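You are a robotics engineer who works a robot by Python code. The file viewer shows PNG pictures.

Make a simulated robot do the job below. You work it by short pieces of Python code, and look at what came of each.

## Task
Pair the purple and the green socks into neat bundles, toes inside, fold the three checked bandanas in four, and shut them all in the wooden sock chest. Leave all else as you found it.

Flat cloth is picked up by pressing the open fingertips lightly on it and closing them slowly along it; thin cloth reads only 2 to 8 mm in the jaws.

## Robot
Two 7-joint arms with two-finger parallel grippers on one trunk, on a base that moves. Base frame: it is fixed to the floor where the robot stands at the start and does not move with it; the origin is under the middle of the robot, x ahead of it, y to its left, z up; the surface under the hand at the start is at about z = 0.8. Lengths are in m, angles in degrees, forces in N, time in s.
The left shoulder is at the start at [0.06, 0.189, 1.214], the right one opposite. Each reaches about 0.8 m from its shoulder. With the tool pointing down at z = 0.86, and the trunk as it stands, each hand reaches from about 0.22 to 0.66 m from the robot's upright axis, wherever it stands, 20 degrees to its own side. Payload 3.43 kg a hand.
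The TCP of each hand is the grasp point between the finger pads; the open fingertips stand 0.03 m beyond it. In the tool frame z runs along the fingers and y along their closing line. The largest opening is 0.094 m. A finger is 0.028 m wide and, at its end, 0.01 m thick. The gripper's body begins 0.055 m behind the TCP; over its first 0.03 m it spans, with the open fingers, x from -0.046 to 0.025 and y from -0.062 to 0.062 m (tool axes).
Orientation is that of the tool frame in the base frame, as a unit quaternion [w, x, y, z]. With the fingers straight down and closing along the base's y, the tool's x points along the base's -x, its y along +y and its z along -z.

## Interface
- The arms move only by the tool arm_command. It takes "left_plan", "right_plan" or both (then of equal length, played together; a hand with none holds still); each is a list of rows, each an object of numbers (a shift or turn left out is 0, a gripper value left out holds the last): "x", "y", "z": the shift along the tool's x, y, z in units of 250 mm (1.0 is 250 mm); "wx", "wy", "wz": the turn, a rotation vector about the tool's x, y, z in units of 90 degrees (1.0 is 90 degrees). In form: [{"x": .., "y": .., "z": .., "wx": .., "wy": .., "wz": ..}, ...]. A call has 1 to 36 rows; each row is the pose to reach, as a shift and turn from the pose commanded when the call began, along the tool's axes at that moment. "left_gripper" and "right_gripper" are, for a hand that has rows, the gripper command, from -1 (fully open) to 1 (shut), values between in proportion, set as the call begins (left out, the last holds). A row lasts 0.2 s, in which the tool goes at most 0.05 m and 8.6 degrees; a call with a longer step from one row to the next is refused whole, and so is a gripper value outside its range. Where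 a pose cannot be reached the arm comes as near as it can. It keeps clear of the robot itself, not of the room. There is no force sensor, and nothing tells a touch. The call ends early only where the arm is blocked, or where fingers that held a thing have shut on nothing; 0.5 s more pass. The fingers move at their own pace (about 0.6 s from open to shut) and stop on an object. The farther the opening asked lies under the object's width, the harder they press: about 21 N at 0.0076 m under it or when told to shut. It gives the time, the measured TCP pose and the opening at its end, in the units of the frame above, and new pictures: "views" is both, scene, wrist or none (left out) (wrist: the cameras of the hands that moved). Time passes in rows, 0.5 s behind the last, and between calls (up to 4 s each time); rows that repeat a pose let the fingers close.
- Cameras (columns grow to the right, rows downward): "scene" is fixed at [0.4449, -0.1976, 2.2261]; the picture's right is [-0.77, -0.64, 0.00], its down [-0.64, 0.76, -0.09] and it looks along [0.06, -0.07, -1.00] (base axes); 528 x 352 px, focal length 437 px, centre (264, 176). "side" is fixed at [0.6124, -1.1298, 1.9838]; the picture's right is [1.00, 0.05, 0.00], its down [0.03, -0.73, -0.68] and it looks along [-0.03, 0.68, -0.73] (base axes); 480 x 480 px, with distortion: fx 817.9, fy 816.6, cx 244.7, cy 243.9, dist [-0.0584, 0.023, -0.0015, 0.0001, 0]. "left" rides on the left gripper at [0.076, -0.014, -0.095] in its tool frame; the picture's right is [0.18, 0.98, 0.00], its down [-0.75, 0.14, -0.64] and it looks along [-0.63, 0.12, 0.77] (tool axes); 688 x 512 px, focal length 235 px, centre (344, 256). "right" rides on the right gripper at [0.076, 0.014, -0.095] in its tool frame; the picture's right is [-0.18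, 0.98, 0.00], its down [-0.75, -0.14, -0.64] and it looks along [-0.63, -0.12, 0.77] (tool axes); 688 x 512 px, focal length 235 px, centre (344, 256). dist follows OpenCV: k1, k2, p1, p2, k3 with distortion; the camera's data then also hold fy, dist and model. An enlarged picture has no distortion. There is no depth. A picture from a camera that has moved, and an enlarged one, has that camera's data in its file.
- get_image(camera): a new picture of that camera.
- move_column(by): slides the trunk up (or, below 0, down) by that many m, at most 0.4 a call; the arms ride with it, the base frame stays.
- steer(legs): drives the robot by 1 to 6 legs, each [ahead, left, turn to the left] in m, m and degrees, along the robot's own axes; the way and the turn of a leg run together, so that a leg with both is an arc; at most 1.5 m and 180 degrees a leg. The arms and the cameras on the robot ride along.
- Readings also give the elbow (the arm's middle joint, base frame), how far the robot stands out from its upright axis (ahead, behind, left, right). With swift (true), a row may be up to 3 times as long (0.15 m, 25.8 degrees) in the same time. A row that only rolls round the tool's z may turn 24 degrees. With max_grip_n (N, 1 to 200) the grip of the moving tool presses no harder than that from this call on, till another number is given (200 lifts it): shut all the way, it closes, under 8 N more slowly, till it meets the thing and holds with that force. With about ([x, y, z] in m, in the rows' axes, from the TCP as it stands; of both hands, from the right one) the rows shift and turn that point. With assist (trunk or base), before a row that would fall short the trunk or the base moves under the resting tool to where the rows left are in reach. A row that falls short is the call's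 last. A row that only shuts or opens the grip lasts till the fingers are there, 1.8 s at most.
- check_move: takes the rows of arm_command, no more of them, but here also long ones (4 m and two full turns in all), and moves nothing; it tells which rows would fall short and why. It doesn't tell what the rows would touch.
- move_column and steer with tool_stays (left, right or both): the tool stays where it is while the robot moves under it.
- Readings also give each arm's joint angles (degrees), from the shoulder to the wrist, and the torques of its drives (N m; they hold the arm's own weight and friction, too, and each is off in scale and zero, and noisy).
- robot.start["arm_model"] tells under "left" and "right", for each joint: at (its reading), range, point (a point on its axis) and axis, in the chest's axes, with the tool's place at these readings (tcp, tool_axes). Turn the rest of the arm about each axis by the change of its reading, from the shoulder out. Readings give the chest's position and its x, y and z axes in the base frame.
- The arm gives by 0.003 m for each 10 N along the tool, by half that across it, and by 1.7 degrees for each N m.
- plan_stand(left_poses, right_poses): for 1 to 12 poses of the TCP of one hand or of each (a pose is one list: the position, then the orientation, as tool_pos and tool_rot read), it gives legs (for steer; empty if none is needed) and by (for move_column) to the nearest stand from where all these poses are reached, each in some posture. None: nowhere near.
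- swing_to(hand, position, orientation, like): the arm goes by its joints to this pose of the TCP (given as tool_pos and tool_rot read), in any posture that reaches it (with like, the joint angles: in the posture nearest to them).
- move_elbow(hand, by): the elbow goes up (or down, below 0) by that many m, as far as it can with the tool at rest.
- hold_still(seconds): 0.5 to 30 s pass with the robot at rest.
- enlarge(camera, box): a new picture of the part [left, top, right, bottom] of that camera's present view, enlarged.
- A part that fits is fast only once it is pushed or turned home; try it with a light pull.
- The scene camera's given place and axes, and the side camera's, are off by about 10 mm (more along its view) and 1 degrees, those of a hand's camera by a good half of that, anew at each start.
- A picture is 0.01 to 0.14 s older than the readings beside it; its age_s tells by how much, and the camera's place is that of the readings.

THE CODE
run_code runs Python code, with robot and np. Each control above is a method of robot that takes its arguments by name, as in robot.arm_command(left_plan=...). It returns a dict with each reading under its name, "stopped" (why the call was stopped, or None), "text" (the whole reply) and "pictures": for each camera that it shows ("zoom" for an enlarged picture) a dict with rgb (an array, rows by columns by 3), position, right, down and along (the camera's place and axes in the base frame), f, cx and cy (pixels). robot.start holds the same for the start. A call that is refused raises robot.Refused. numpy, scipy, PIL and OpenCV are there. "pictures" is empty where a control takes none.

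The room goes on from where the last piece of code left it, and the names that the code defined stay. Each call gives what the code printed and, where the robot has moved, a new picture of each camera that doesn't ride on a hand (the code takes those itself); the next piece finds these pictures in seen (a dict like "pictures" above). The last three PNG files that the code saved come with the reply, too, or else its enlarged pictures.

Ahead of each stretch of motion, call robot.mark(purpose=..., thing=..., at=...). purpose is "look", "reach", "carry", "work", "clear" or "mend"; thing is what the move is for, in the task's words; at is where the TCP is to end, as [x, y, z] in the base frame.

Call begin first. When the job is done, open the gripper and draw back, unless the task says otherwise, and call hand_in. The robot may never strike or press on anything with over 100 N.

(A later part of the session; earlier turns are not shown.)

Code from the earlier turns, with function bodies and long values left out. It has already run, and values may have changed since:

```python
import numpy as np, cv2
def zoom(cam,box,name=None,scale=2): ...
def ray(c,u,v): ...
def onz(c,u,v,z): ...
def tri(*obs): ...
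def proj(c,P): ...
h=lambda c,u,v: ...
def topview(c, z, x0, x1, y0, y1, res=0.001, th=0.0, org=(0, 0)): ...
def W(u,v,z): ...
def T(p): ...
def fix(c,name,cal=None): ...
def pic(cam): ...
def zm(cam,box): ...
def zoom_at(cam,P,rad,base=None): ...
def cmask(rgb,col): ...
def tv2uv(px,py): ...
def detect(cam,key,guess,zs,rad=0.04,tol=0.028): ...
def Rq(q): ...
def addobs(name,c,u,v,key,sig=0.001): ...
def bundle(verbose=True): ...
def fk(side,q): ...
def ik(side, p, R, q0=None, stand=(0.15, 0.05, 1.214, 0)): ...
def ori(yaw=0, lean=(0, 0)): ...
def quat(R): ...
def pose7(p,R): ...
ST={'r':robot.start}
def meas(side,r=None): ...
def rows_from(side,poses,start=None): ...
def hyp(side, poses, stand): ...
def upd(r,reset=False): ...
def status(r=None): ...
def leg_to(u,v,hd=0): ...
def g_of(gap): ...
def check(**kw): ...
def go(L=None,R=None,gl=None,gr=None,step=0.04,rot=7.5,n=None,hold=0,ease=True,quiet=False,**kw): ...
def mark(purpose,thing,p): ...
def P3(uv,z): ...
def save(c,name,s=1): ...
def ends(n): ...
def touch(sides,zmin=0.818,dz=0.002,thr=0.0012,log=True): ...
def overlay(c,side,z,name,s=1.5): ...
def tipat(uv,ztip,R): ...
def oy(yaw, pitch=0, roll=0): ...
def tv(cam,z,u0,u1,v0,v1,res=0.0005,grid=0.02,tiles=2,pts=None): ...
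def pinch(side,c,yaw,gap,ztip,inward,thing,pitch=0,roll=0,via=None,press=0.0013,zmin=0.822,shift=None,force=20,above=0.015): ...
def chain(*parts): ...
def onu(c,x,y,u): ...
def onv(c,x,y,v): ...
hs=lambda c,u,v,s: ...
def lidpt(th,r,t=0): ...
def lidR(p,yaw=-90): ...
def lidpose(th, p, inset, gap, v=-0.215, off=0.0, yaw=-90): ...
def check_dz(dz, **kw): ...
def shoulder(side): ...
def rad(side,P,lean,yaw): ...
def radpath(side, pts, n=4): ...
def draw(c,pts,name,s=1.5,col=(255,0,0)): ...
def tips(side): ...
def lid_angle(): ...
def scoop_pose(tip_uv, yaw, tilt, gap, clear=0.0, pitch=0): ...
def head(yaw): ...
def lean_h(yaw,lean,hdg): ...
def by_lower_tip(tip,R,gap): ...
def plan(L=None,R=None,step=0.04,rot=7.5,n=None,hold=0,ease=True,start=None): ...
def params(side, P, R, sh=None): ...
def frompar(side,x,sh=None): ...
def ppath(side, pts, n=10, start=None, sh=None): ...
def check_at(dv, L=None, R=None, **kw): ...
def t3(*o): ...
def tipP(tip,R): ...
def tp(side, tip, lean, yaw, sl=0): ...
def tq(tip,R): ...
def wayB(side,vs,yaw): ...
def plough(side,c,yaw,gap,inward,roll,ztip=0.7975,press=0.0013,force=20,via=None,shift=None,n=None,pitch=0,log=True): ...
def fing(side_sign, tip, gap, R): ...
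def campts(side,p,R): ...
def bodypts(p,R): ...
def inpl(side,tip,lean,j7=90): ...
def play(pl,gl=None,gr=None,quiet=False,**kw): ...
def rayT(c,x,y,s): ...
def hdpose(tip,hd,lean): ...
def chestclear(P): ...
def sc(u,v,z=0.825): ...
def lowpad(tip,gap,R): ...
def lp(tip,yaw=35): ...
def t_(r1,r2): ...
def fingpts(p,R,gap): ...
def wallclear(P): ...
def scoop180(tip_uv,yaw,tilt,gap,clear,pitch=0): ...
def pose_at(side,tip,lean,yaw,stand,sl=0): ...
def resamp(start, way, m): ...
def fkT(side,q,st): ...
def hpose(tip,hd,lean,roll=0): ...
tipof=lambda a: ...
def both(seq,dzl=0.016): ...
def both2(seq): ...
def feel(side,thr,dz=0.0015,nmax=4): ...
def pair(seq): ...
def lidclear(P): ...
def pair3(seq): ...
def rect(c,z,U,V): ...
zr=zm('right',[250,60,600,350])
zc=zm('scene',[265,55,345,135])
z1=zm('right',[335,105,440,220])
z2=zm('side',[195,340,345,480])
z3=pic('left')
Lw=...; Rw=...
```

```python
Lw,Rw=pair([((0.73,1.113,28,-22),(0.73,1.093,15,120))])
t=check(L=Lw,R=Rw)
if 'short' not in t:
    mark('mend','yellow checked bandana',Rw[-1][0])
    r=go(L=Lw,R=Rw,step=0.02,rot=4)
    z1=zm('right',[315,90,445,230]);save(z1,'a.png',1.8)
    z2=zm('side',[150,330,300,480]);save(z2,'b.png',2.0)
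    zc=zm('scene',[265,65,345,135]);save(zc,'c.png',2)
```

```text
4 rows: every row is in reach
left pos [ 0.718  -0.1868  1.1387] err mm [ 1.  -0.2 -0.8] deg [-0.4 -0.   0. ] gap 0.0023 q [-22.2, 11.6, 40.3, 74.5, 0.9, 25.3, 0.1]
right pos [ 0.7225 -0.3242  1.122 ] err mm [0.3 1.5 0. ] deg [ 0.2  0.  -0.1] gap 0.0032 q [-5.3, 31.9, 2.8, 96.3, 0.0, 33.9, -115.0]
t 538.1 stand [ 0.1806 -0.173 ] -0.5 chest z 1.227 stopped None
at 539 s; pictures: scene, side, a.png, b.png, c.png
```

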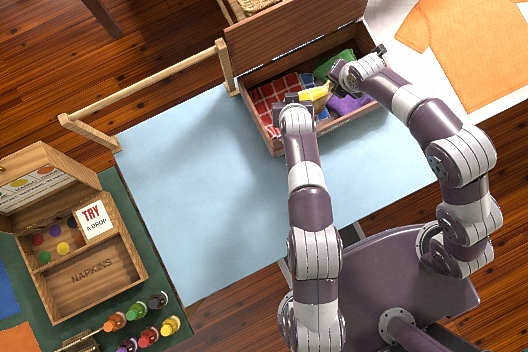

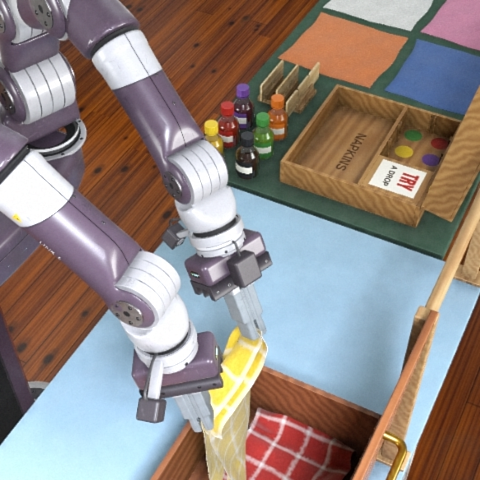

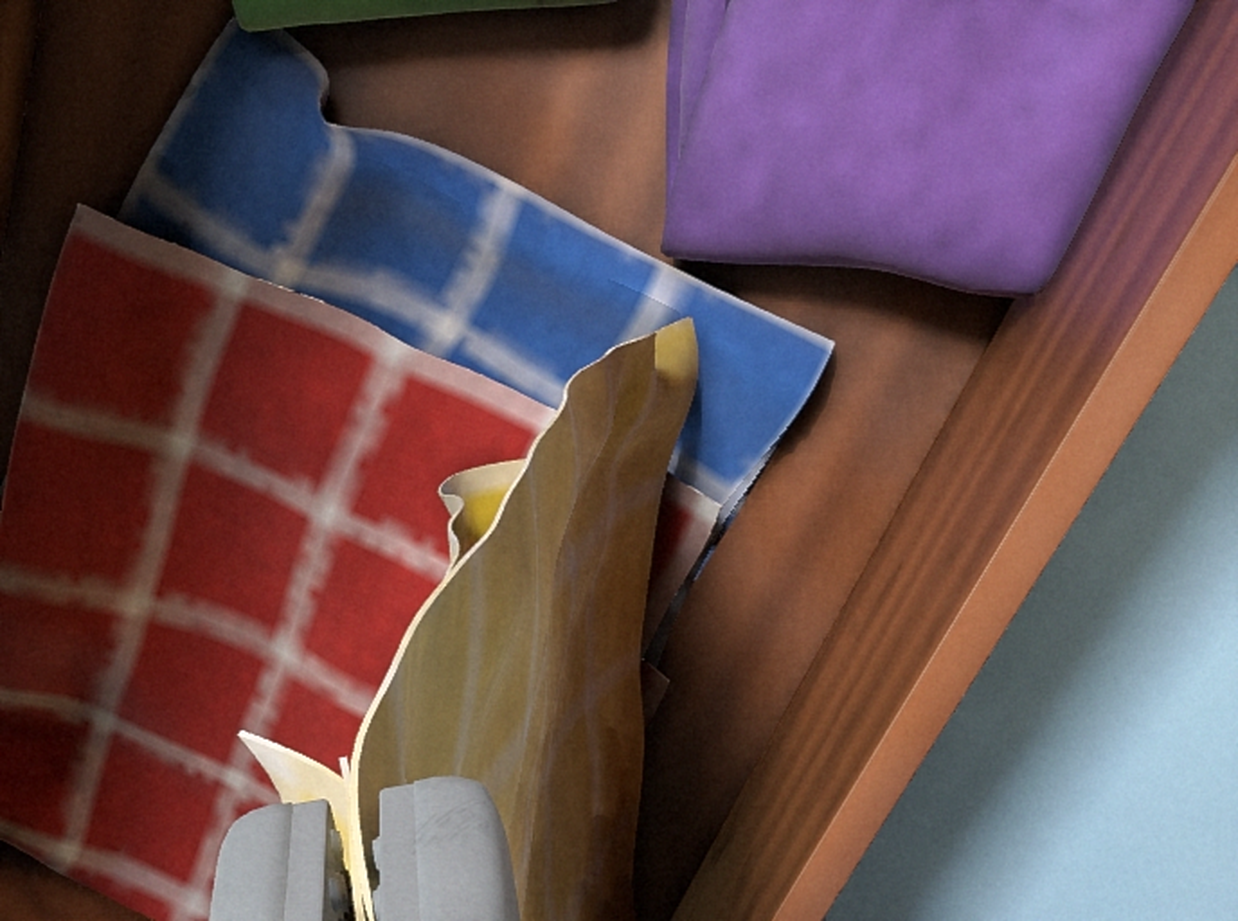

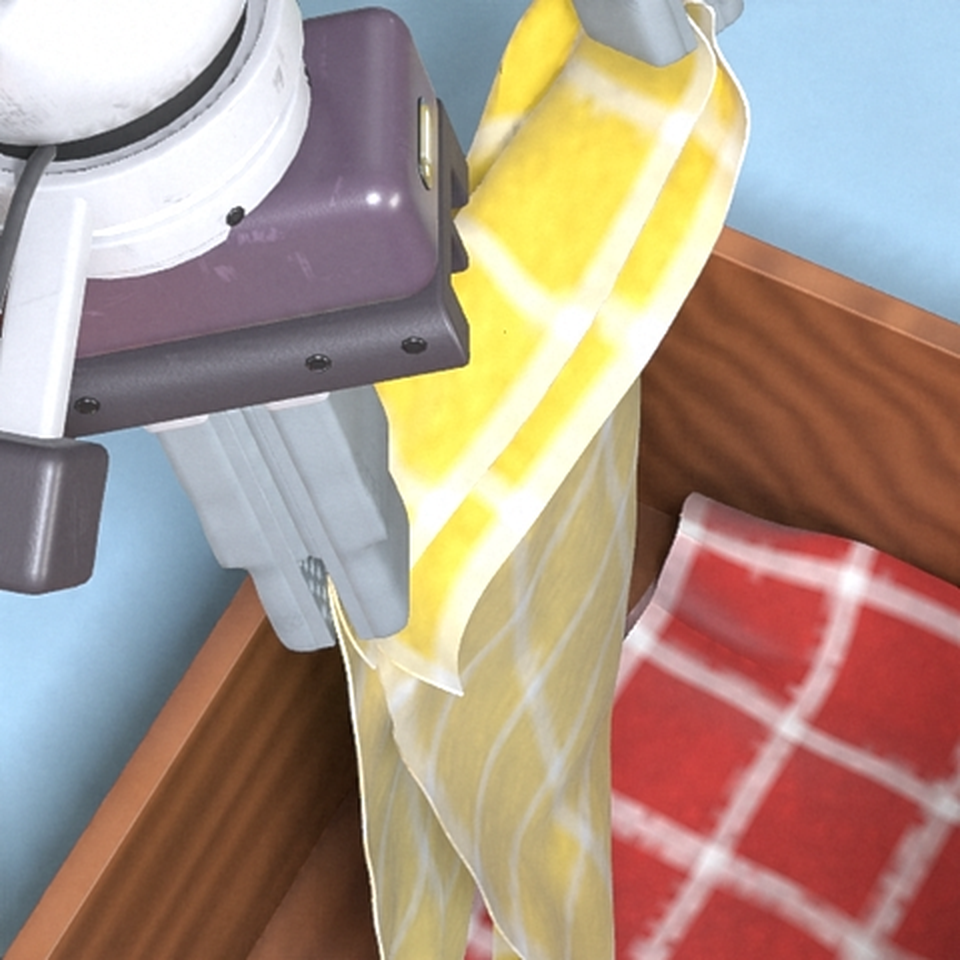

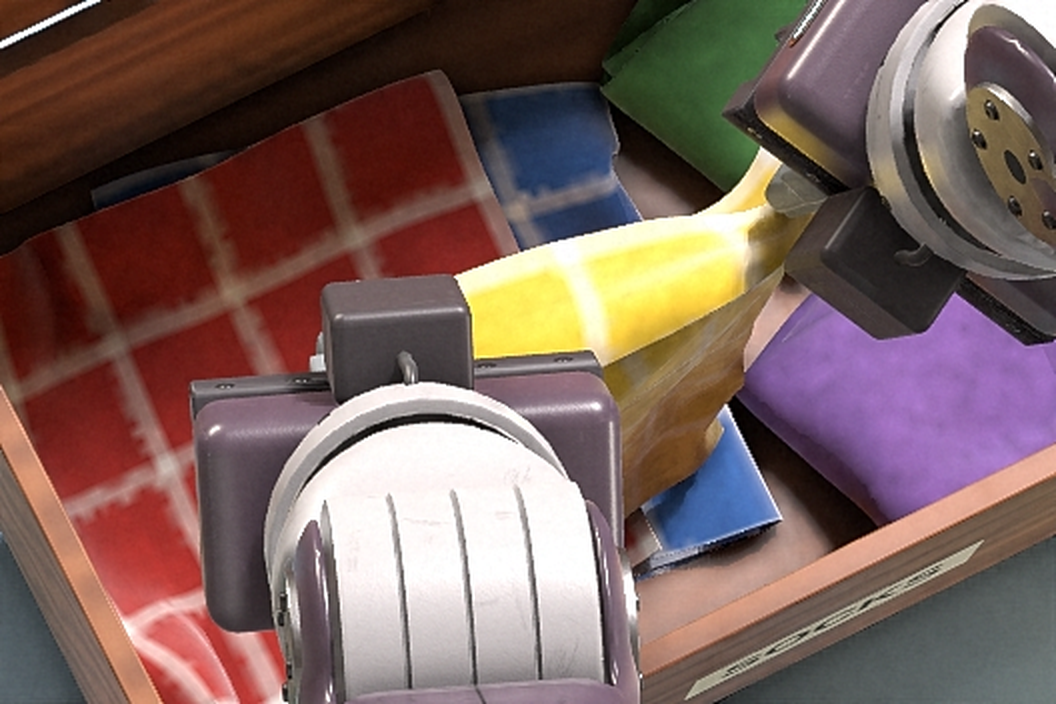

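```python
for z in (0.825,0.84,0.86):
    print(z,[T(onz(*hs(z1,x,y,1.8),z)).round(3)[:2].tolist() for (x,y) in [(440,488),(525,462),(690,320),(570,380),(655,335)]])
print([T(onz(*hs(z2,x,y,2.0),0.825)).round(3)[:2].tolist() for (x,y) in [(480,930),(505,945),(525,955),(615,800),(612,900),(630,620)]])
print(T(z2['position']),T(z1['position']))
z4=zm('right',[350,130,385,165]);save(z4,'a.png',1.3)
z5=zm('side',[200,440,255,480]);save(z5,'b.png',2)
z6=zm('left',[200,0,450,200]);save(z6,'c.png',1.5)
```

```text
0.825 [[0.772, -0.275], [0.754, -0.289], [0.731, -0.332], [0.751, -0.31], [0.737, -0.327]]
0.84 [[0.77, -0.28], [0.753, -0.293], [0.73, -0.335], [0.75, -0.314], [0.736, -0.33]]
0.86 [[0.768, -0.286], [0.752, -0.299], [0.73, -0.339], [0.749, -0.319], [0.736, -0.333]]
[[0.717, -0.26], [0.724, -0.26], [0.729, -0.26], [0.73, -0.214], [0.741, -0.238], [0.71, -0.168]]
[ 1.0248 -0.7634  1.9787] [ 0.7248 -0.404   1.2224]
at 539 s; pictures: a.png, b.png, c.png
```

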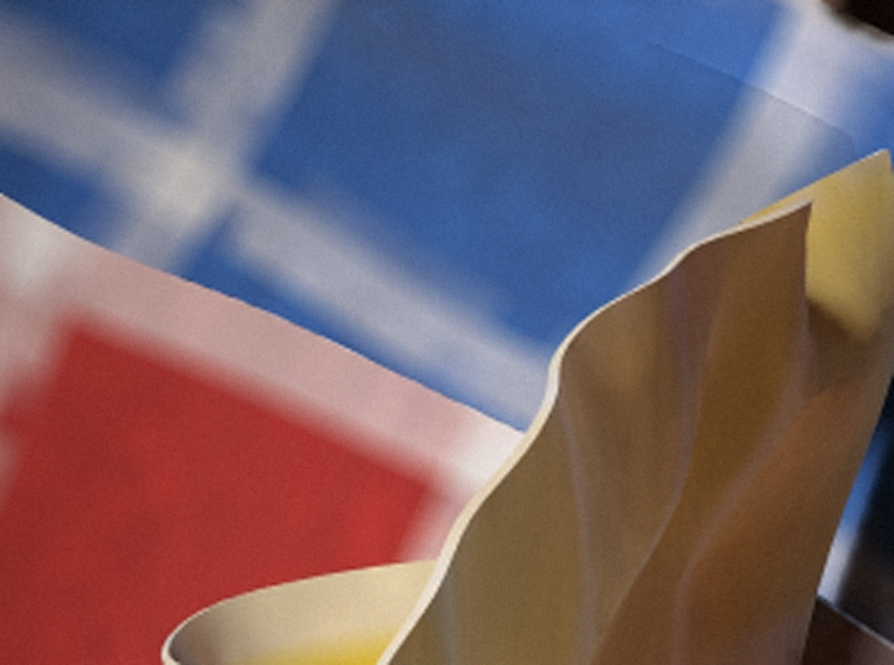

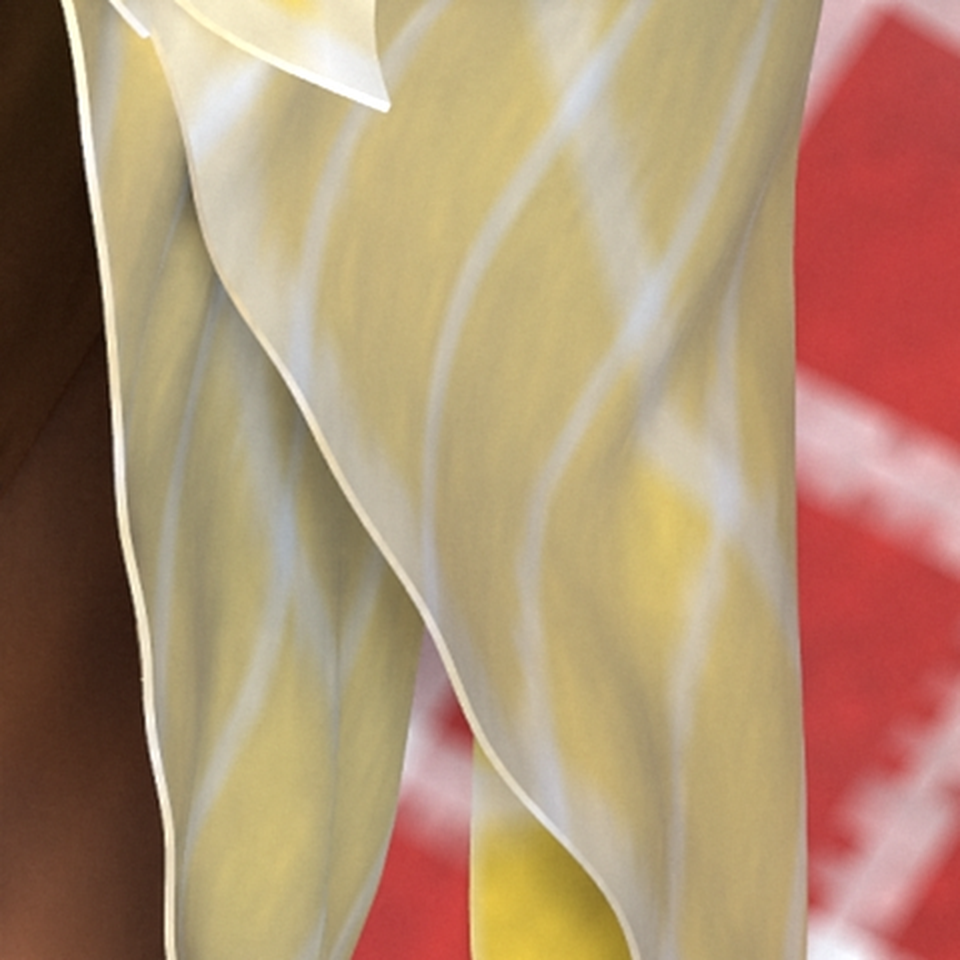

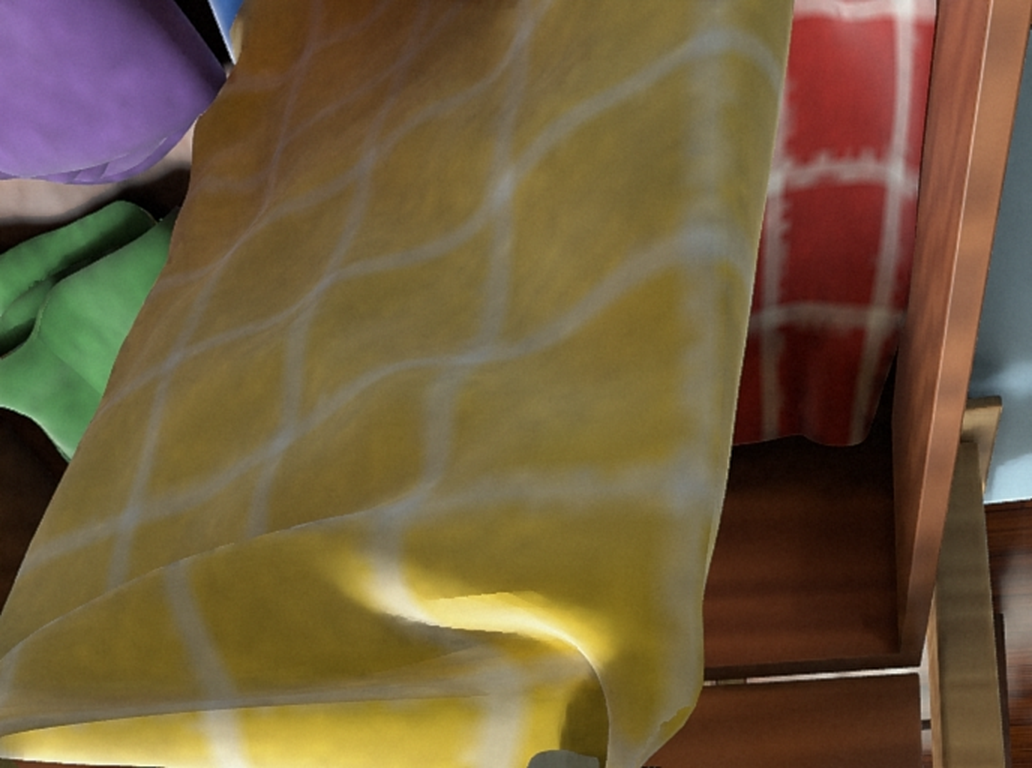

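```python
Lw,Rw=pair([((0.778,1.088,28,-22),(0.772,1.07,19,108)),((0.828,1.05,32,-22),(0.818,1.033,25,97)),((0.866,0.995,34,-22),(0.855,0.98,30,90))])
t=check(L=Lw,R=Rw)
if 'short' not in t:
    mark('work','yellow checked bandana',Rw[-1][0])
    r=go(L=Lw,R=Rw,step=0.025,rot=5)
    zr=zm('right',[344-20,60,650,350]);save(zr,'a.png',1.5)
    zc=zm('scene',[265,45,345,135]);save(zc,'b.png',2)
```

```text
7 rows: every row is in reach
left pos [ 0.8507 -0.187   1.0202] err mm [ 0.7 -0.2  0.3] deg [-0.3  0.3 -0.1] gap 0.0023 q [-17.6, 49.7, 30.7, 45.3, 1.3, 20.4, -5.1]
right pos [ 0.84   -0.325   1.0057] err mm [-0.   0.9 -0.3] deg [-0.2  0.2  0.2] gap 0.0031 q [-4.4, 56.1, 5.5, 75.7, -0.8, 12.9, -85.6]
t 540.8 stand [ 0.1806 -0.173 ] -0.5 chest z 1.2268 stopped None
at 541 s; pictures: scene, side, a.png, b.png
```

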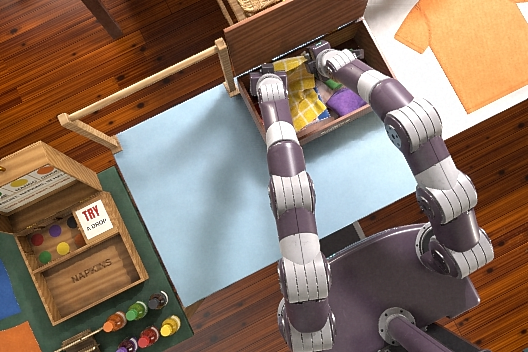

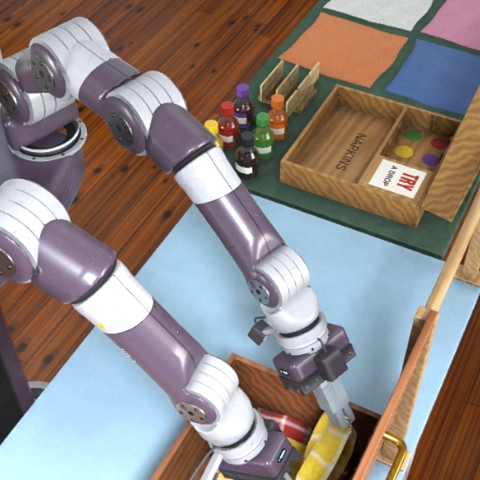

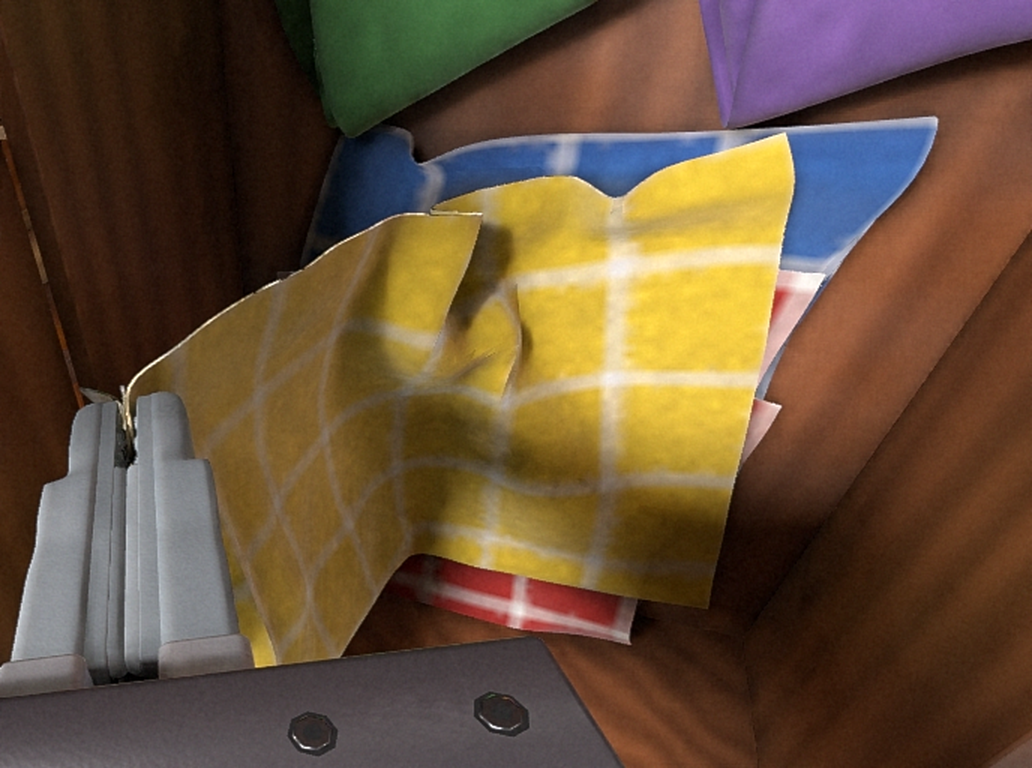

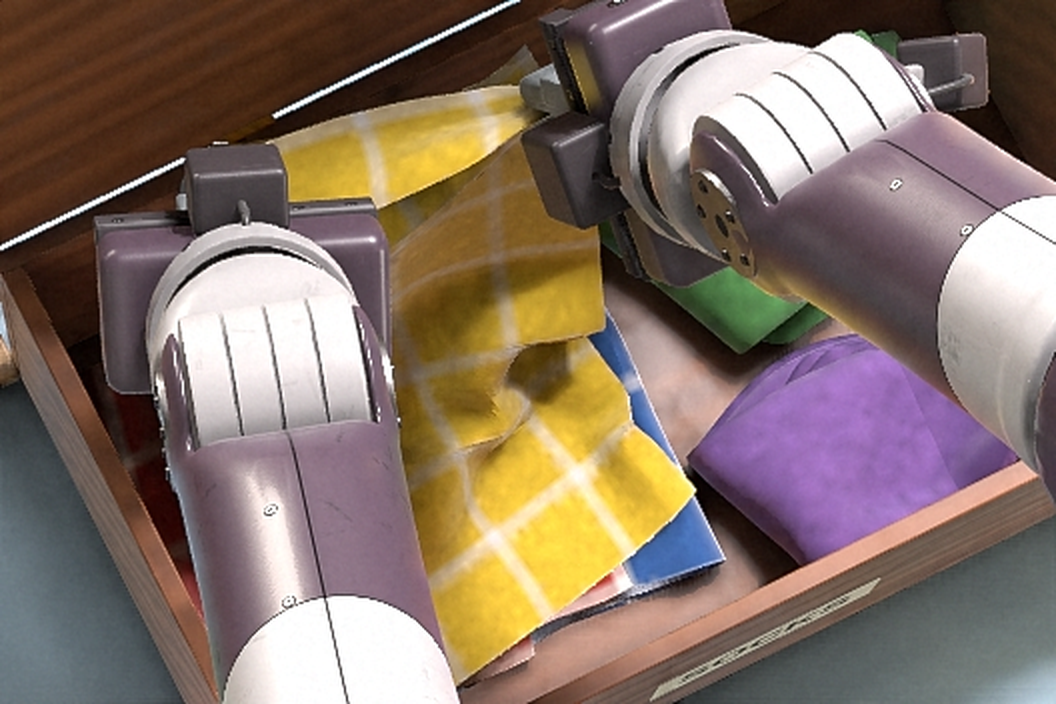

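```python
Lw,Rw=pair([((0.87,1.01,35,-22),(0.868,1.012,32,90))])
t=check(L=Lw,R=Rw)
if 'short' not in t:
    mark('work','yellow checked bandana',Rw[-1][0])
    r=go(L=Lw,R=Rw,step=0.012,rot=5)
    zr=zm('right',[344-20,60,650,350]);save(zr,'a.png',1.5)
    zc=zm('scene',[265,45,345,135]);save(zc,'b.png',2)
```

```text
4 rows: every row is in reach
left pos [ 0.8548 -0.1869  1.0351] err mm [ 1.2 -0.2  0.5] deg [-0.3  0.1  0.1] gap 0.0025 q [-17.6, 48.3, 30.5, 45.7, 0.5, 20.3, -4.2]
right pos [ 0.852  -0.3245  1.0373] err mm [-0.2  1.5 -0.1] deg [-0.2  0.1  0.1] gap 0.0031 q [-4.4, 54.2, 4.3, 74.9, -1.4, 14.7, -84.9]
t 542.2 stand [ 0.1806 -0.173 ] -0.5 chest z 1.2267 stopped None
at 542 s; pictures: scene, side, a.png, b.png
```

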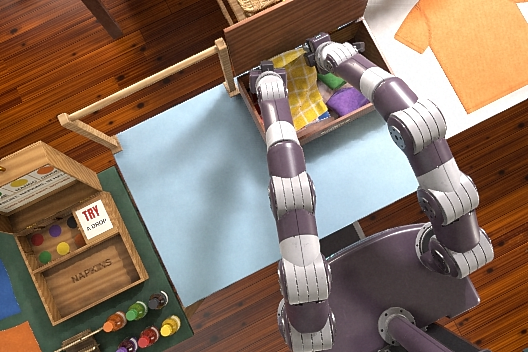

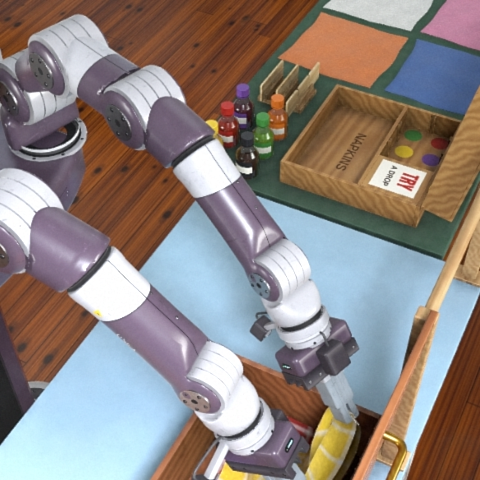

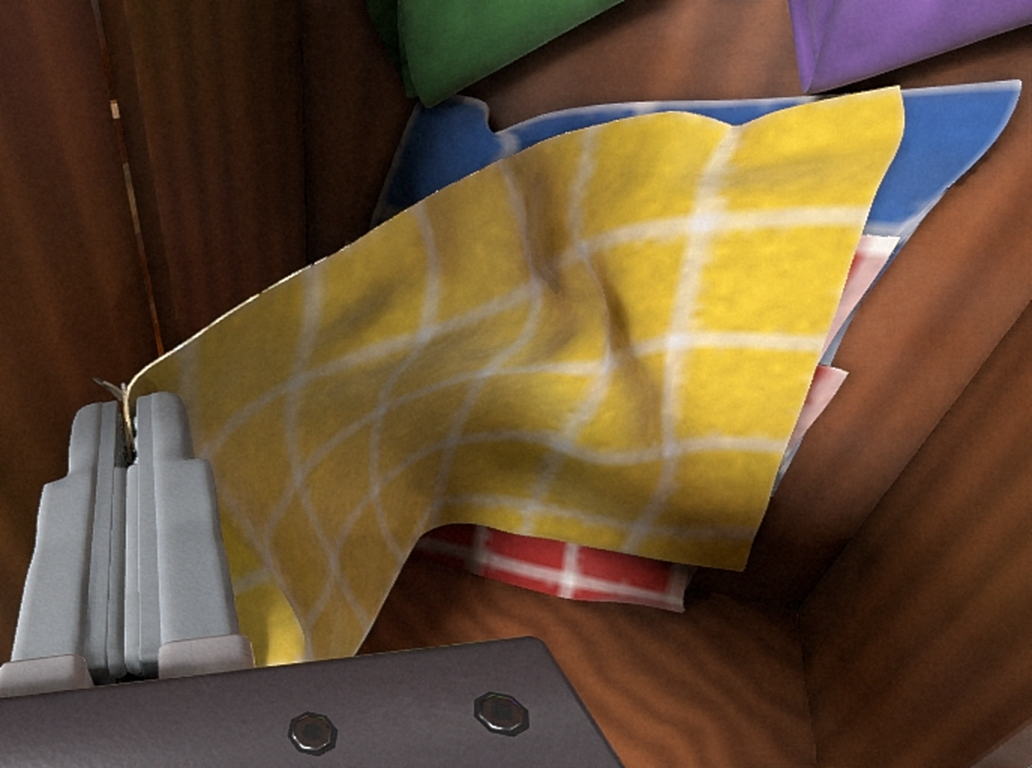

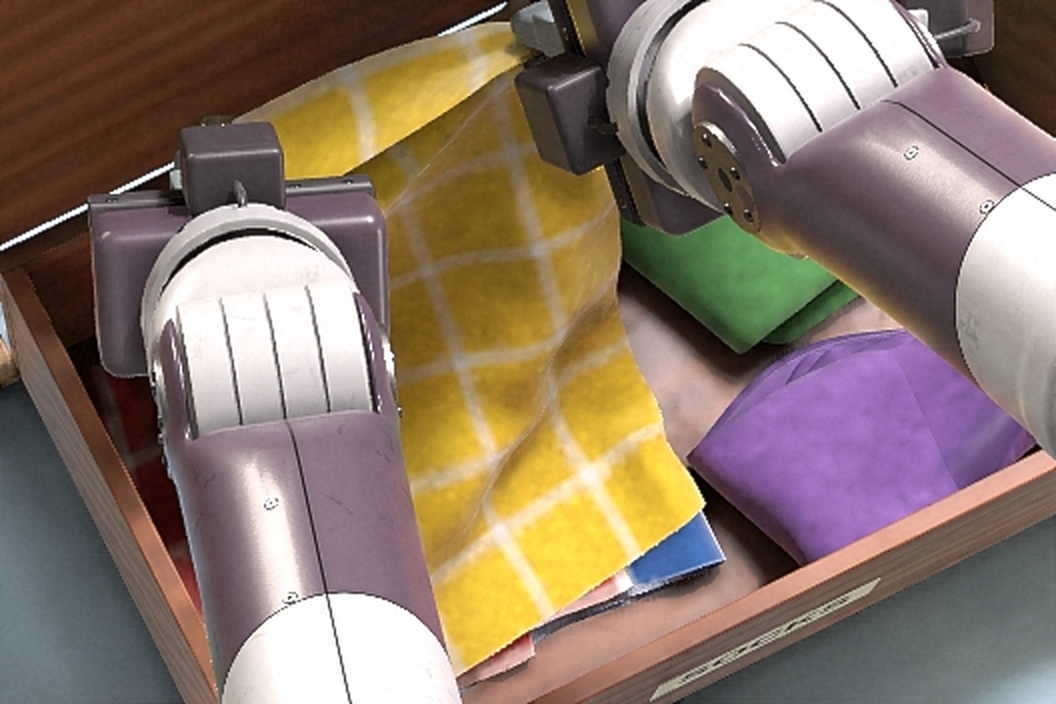

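```python
seq=[((0.874,0.982,36,-24),(0.884,0.965,33,90)),((0.825,0.962,28,-26),(0.85,0.94,30,91)),((0.775,0.928,19,-28),(0.808,0.912,24,92)),((0.742,0.878,12,-28),(0.778,0.872,20,92))]
Lw,Rw=pair(seq)
t=check(L=Lw,R=Rw)
for s,Wp in(('left',Lw),('right',Rw)):
    print(s,[np.round(wallclear(np.r_[bodypts(*p),campts(s,*p) if campts.__code__.co_argcount==3 else campts(*p),fingpts(*p,0.003)]),3) for p in Wp[4::5]])
    q=np.array(ST['r'][s+'_joint angles'])
    for p in Wp[9::10]:
        q,e=ik(s,*p,q,stand=(0.1806,-0.173,1.227,0));print(q.round(0),round(e,4))
```

```text
7 rows: every row is in reach
left [np.float64(0.062), np.float64(0.052), np.float64(0.055), np.float64(0.054), np.float64(0.05), np.float64(0.043), np.float64(0.039), np.float64(0.022)]
[-18.  55.  29.  42.  -0.  18.  -5.] 0.0
[-20.  50.  32.  49.  -0.  22.  -6.] 0.0
[-21.  50.  32.  53.  -0.  26.  -7.] 0.0
[-23.  56.  32.  51.  -0.  29.  -5.] 0.0
right [np.float64(0.053), np.float64(0.036), np.float64(0.031), np.float64(0.043), np.float64(0.063), np.float64(0.058), np.float64(0.038), np.float64(0.023)]
[ -3.  63.   4.  67.   1.  12. -88.] 0.0
[ -3.  61.   7.  73.   2.   9. -89.] 0.0
[ -4.  59.  10.  78.   1.   9. -90.] 0.0
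[ -4.  62.  12.  78.   1.   8. -90.] 0.0
at 542 s; pictures: scene, side
```

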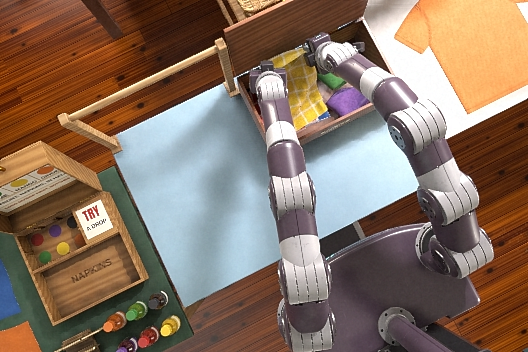

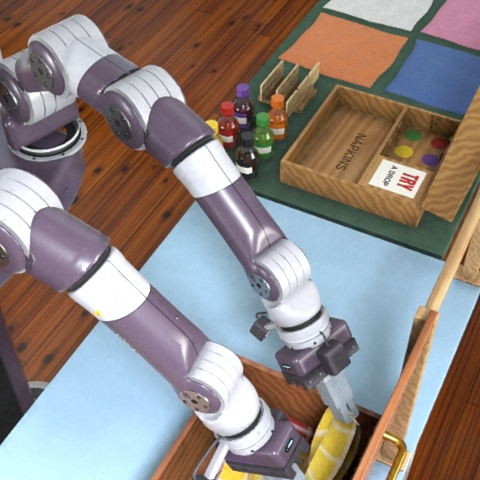

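```python
seq=[((0.874,0.982,36,-24),(0.884,0.968,31,90)),((0.828,0.965,28,-26),(0.85,0.945,27,91))]
Lw,Rw=pair(seq)
print(lidclear(np.r_[bodypts(*Rw[9]),fingpts(*Rw[9],0.003)]))
t=check(L=Lw,R=Rw)
if 'short' not in t:
    mark('work','yellow checked bandana',Rw[-1][0])
    r=go(L=Lw,R=Rw,step=0.018,rot=5)
    zr=zm('right',[280,40,660,380]);save(zr,'a.png',1.5)
    zc=zm('scene',[265,45,345,135]);save(zc,'b.png',2)
    z2=zm('side',[220,360,380,480]);save(z2,'c.png',2.0)
```

```text
0.023
3 rows: every row is in reach
left pos [ 0.8153 -0.1883  0.9923] err mm [ 0.6 -1.   0.8] deg [-0.4 -0.2 -0.1] gap 0.0023 q [-18.9, 47.6, 33.3, 49.9, 0.6, 20.8, -7.2]
right pos [ 0.836  -0.3239  0.9718] err mm [-0.4  2.   0.1] deg [-0.  -0.  -0.1] gap 0.0031 q [-4.5, 60.3, 6.3, 72.1, -1.0, 14.1, -85.9]
t 544.2 stand [ 0.1806 -0.173 ] -0.5 chest z 1.2267 stopped None
at 545 s; pictures: scene, side, a.png, b.png, c.png
```

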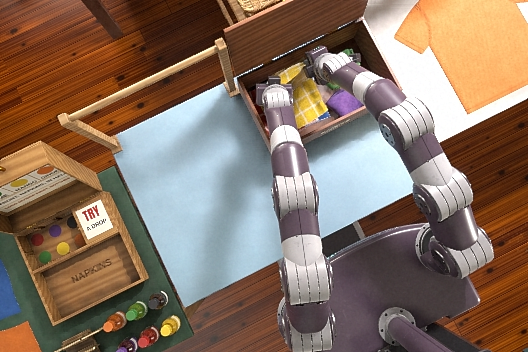

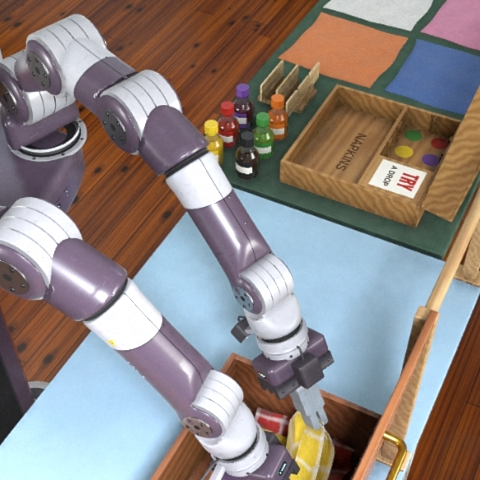

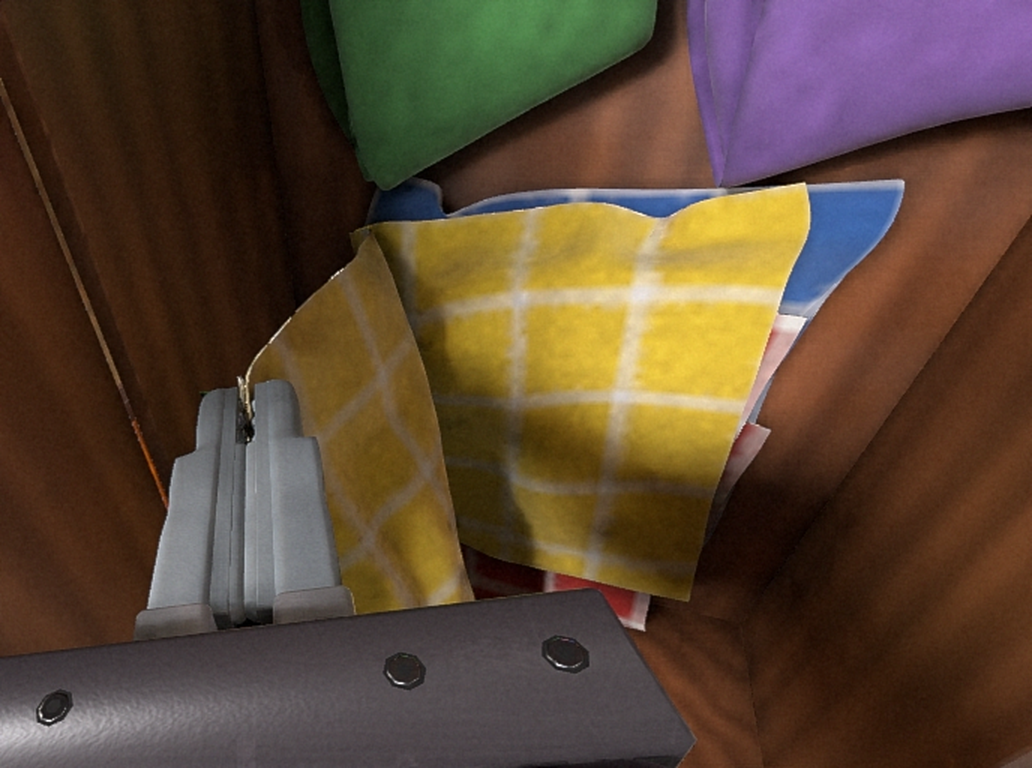

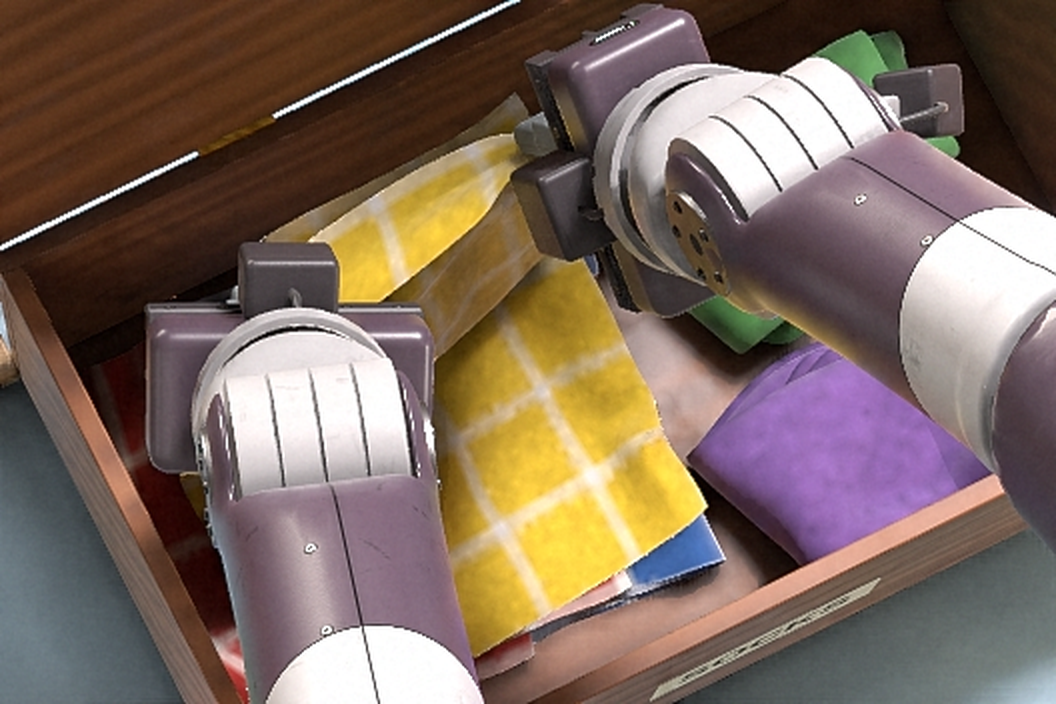

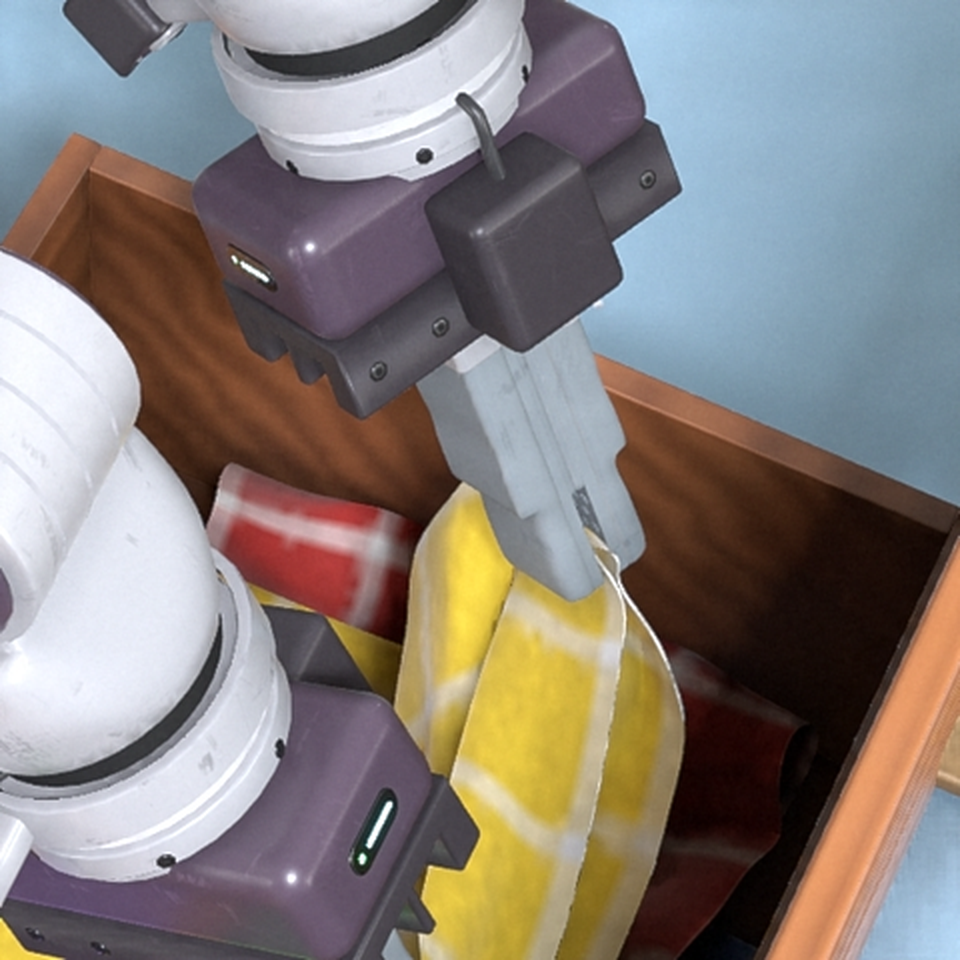

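```python
seq=[((0.778,0.93,19,-28),(0.812,0.915,22,92)),((0.742,0.88,12,-28),(0.778,0.874,18,92))]
Lw,Rw=pair(seq)
t=check(L=Lw,R=Rw)
if 'short' not in t:
    mark('work','yellow checked bandana',Rw[-1][0])
    r=go(L=Lw,R=Rw,step=0.02,rot=5)
    zr=zm('right',[200,30,640,400]);save(zr,'a.png',1.5)
    zc=zm('scene',[265,55,345,135]);save(zc,'b.png',2)
    zl=zm('left',[120,0,560,330]);save(zl,'c.png',1.5)
```

```text
4 rows: every row is in reach
left pos [ 0.7381 -0.1917  0.9107] err mm [ 1.9 -2.1  1.4] deg [-0.8 -0.7  0.3] gap 0.0023 q [-21.8, 52.6, 34.9, 52.2, 0.9, 27.3, -6.1]
right pos [ 0.7671 -0.3236  0.9021] err mm [-1.7  2.1 -0.4] deg [-0.1 -0.1  0.1] gap 0.0031 q [-5.0, 61.1, 11.6, 78.1, -0.8, 11.0, -86.8]
t 546.8 stand [ 0.1806 -0.173 ] -0.5 chest z 1.2268 stopped None
at 547 s; pictures: scene, side, a.png, b.png, c.png
```

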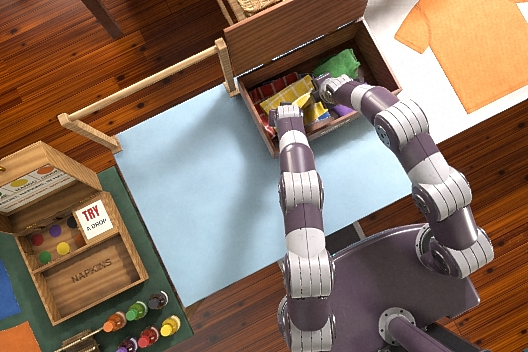

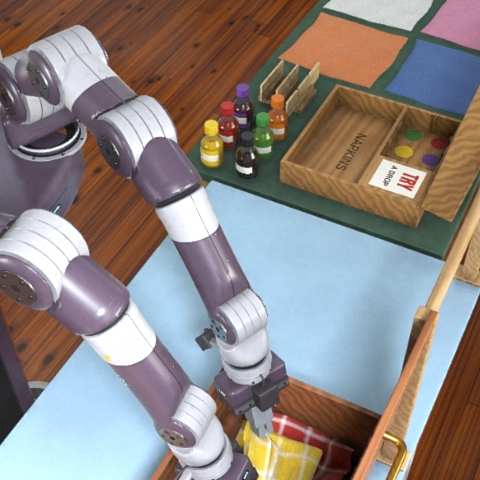

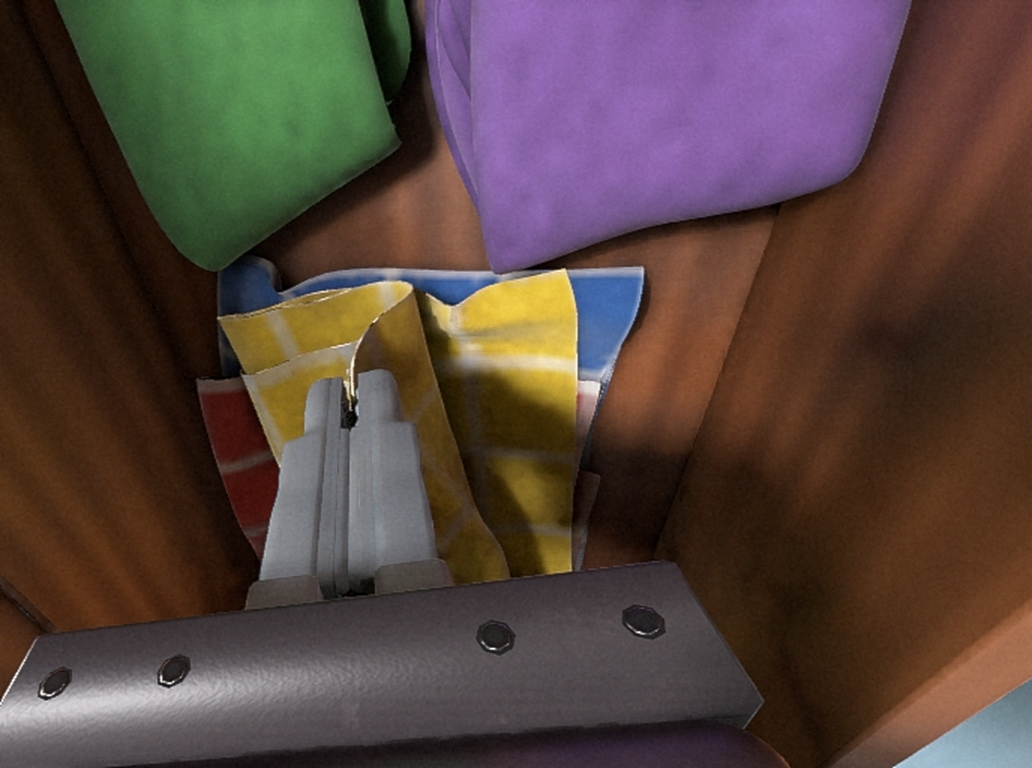

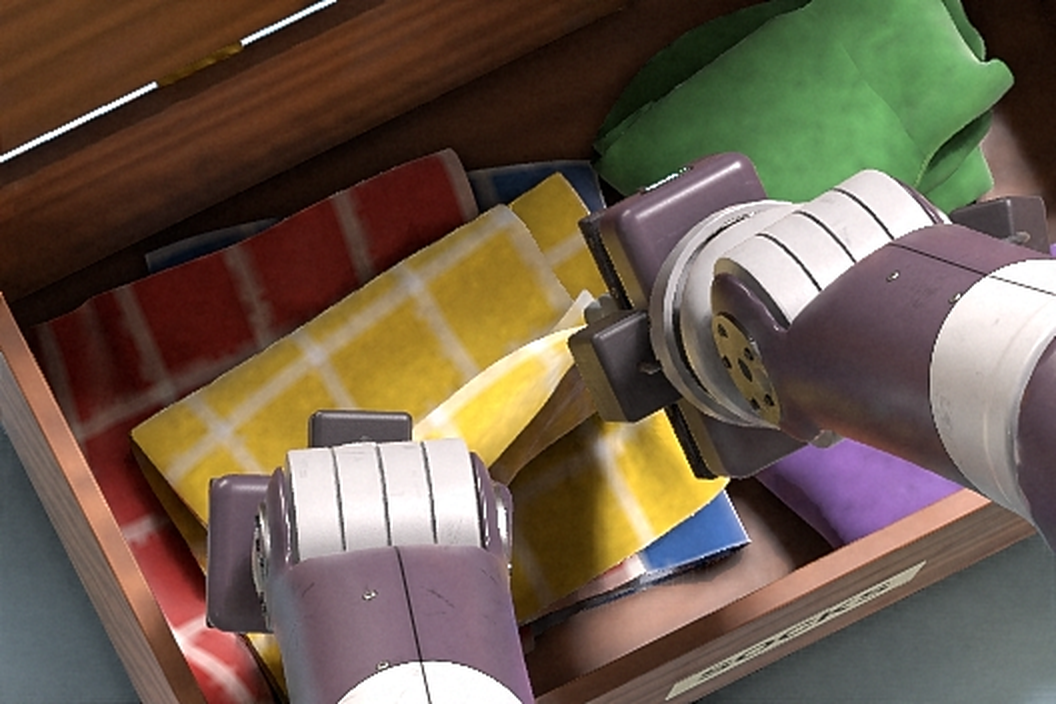

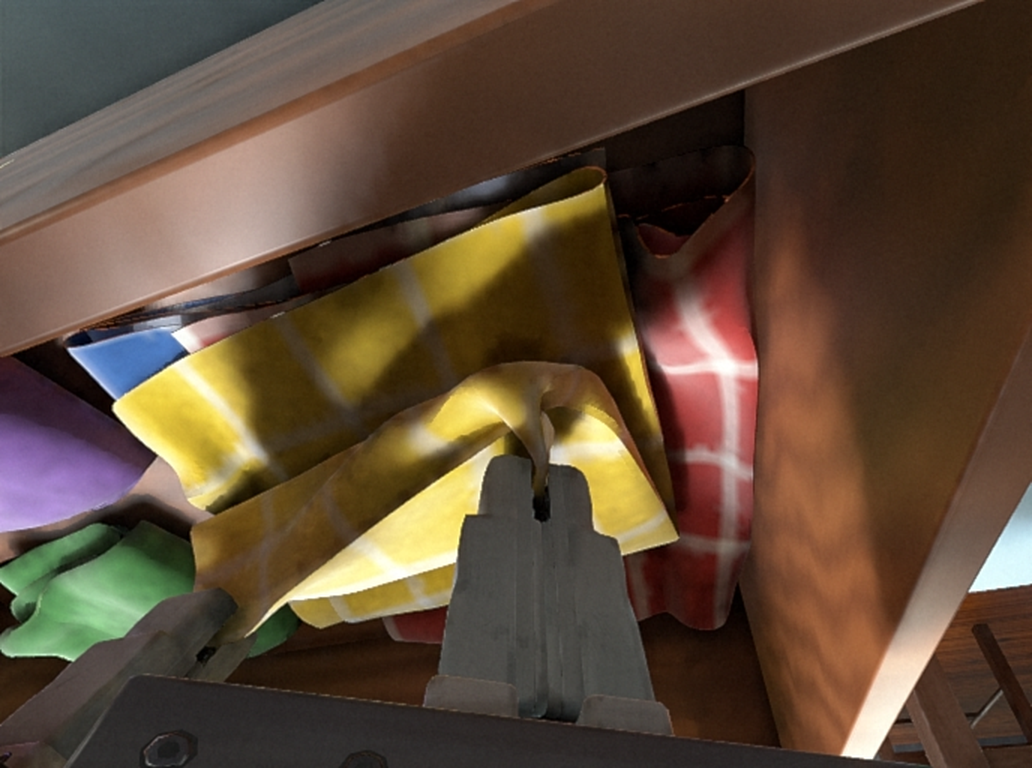

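```python
print('fold R near layer',t3(hs(zc,557,172,2),hs(zr,220,318,1.5)))
print('fold R far layer',t3(hs(zc,507,205,2),hs(zr,243,375,1.5)))
print('near R corner',t3(hs(zc,727,482,2),hs(zr,567,270,1.5),hs(zl,114,405,1.5)))
print('fold L',t3(hs(zc,132,435,2),hs(zl,678,540,1.5)))
for z in(0.825,0.835):
    print(z,[T(onz(*hs(zc,x,y,2),z)).round(3)[:2].tolist() for x,y in[(557,172),(507,205),(132,435),(727,482),(520,622),(222,440),(315,352),(405,285)]],T(onz(*hs(zl,603,172,1.5),z)).round(3))
z2=zm('side',[220,400,340,480]);save(z2,'a.png',2.2)
z3=zm('right',[280,140,400,250]);save(z3,'b.png',1.5)
z4=zm('scene',[280,78,320,112]);save(z4,'c.png',2)
```

```text
fold R near layer (array([ 0.8468, -0.3377,  0.8368]), array([2.1, 2.1]))
fold R far layer (array([ 0.8425, -0.3148,  0.8412]), array([2.2, 2.2]))
near R corner (array([ 0.7193, -0.3442,  0.8186]), array([2.3, 1.9, 2.4]))
fold L (array([ 0.8315, -0.1559,  0.8276]), array([0.6, 0.6]))
0.825 [[0.852, -0.342], [0.849, -0.32], [0.832, -0.157], [0.719, -0.345], [0.707, -0.253], [0.816, -0.186], [0.83, -0.231], [0.838, -0.272]] [ 0.697 -0.162  0.825]
0.835 [[0.849, -0.34], [0.846, -0.317], [0.83, -0.156], [0.718, -0.342], [0.705, -0.251], [0.814, -0.184], [0.828, -0.229], [0.836, -0.27]] [ 0.694 -0.162  0.835]
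at 547 s; pictures: a.png, b.png, c.png
```

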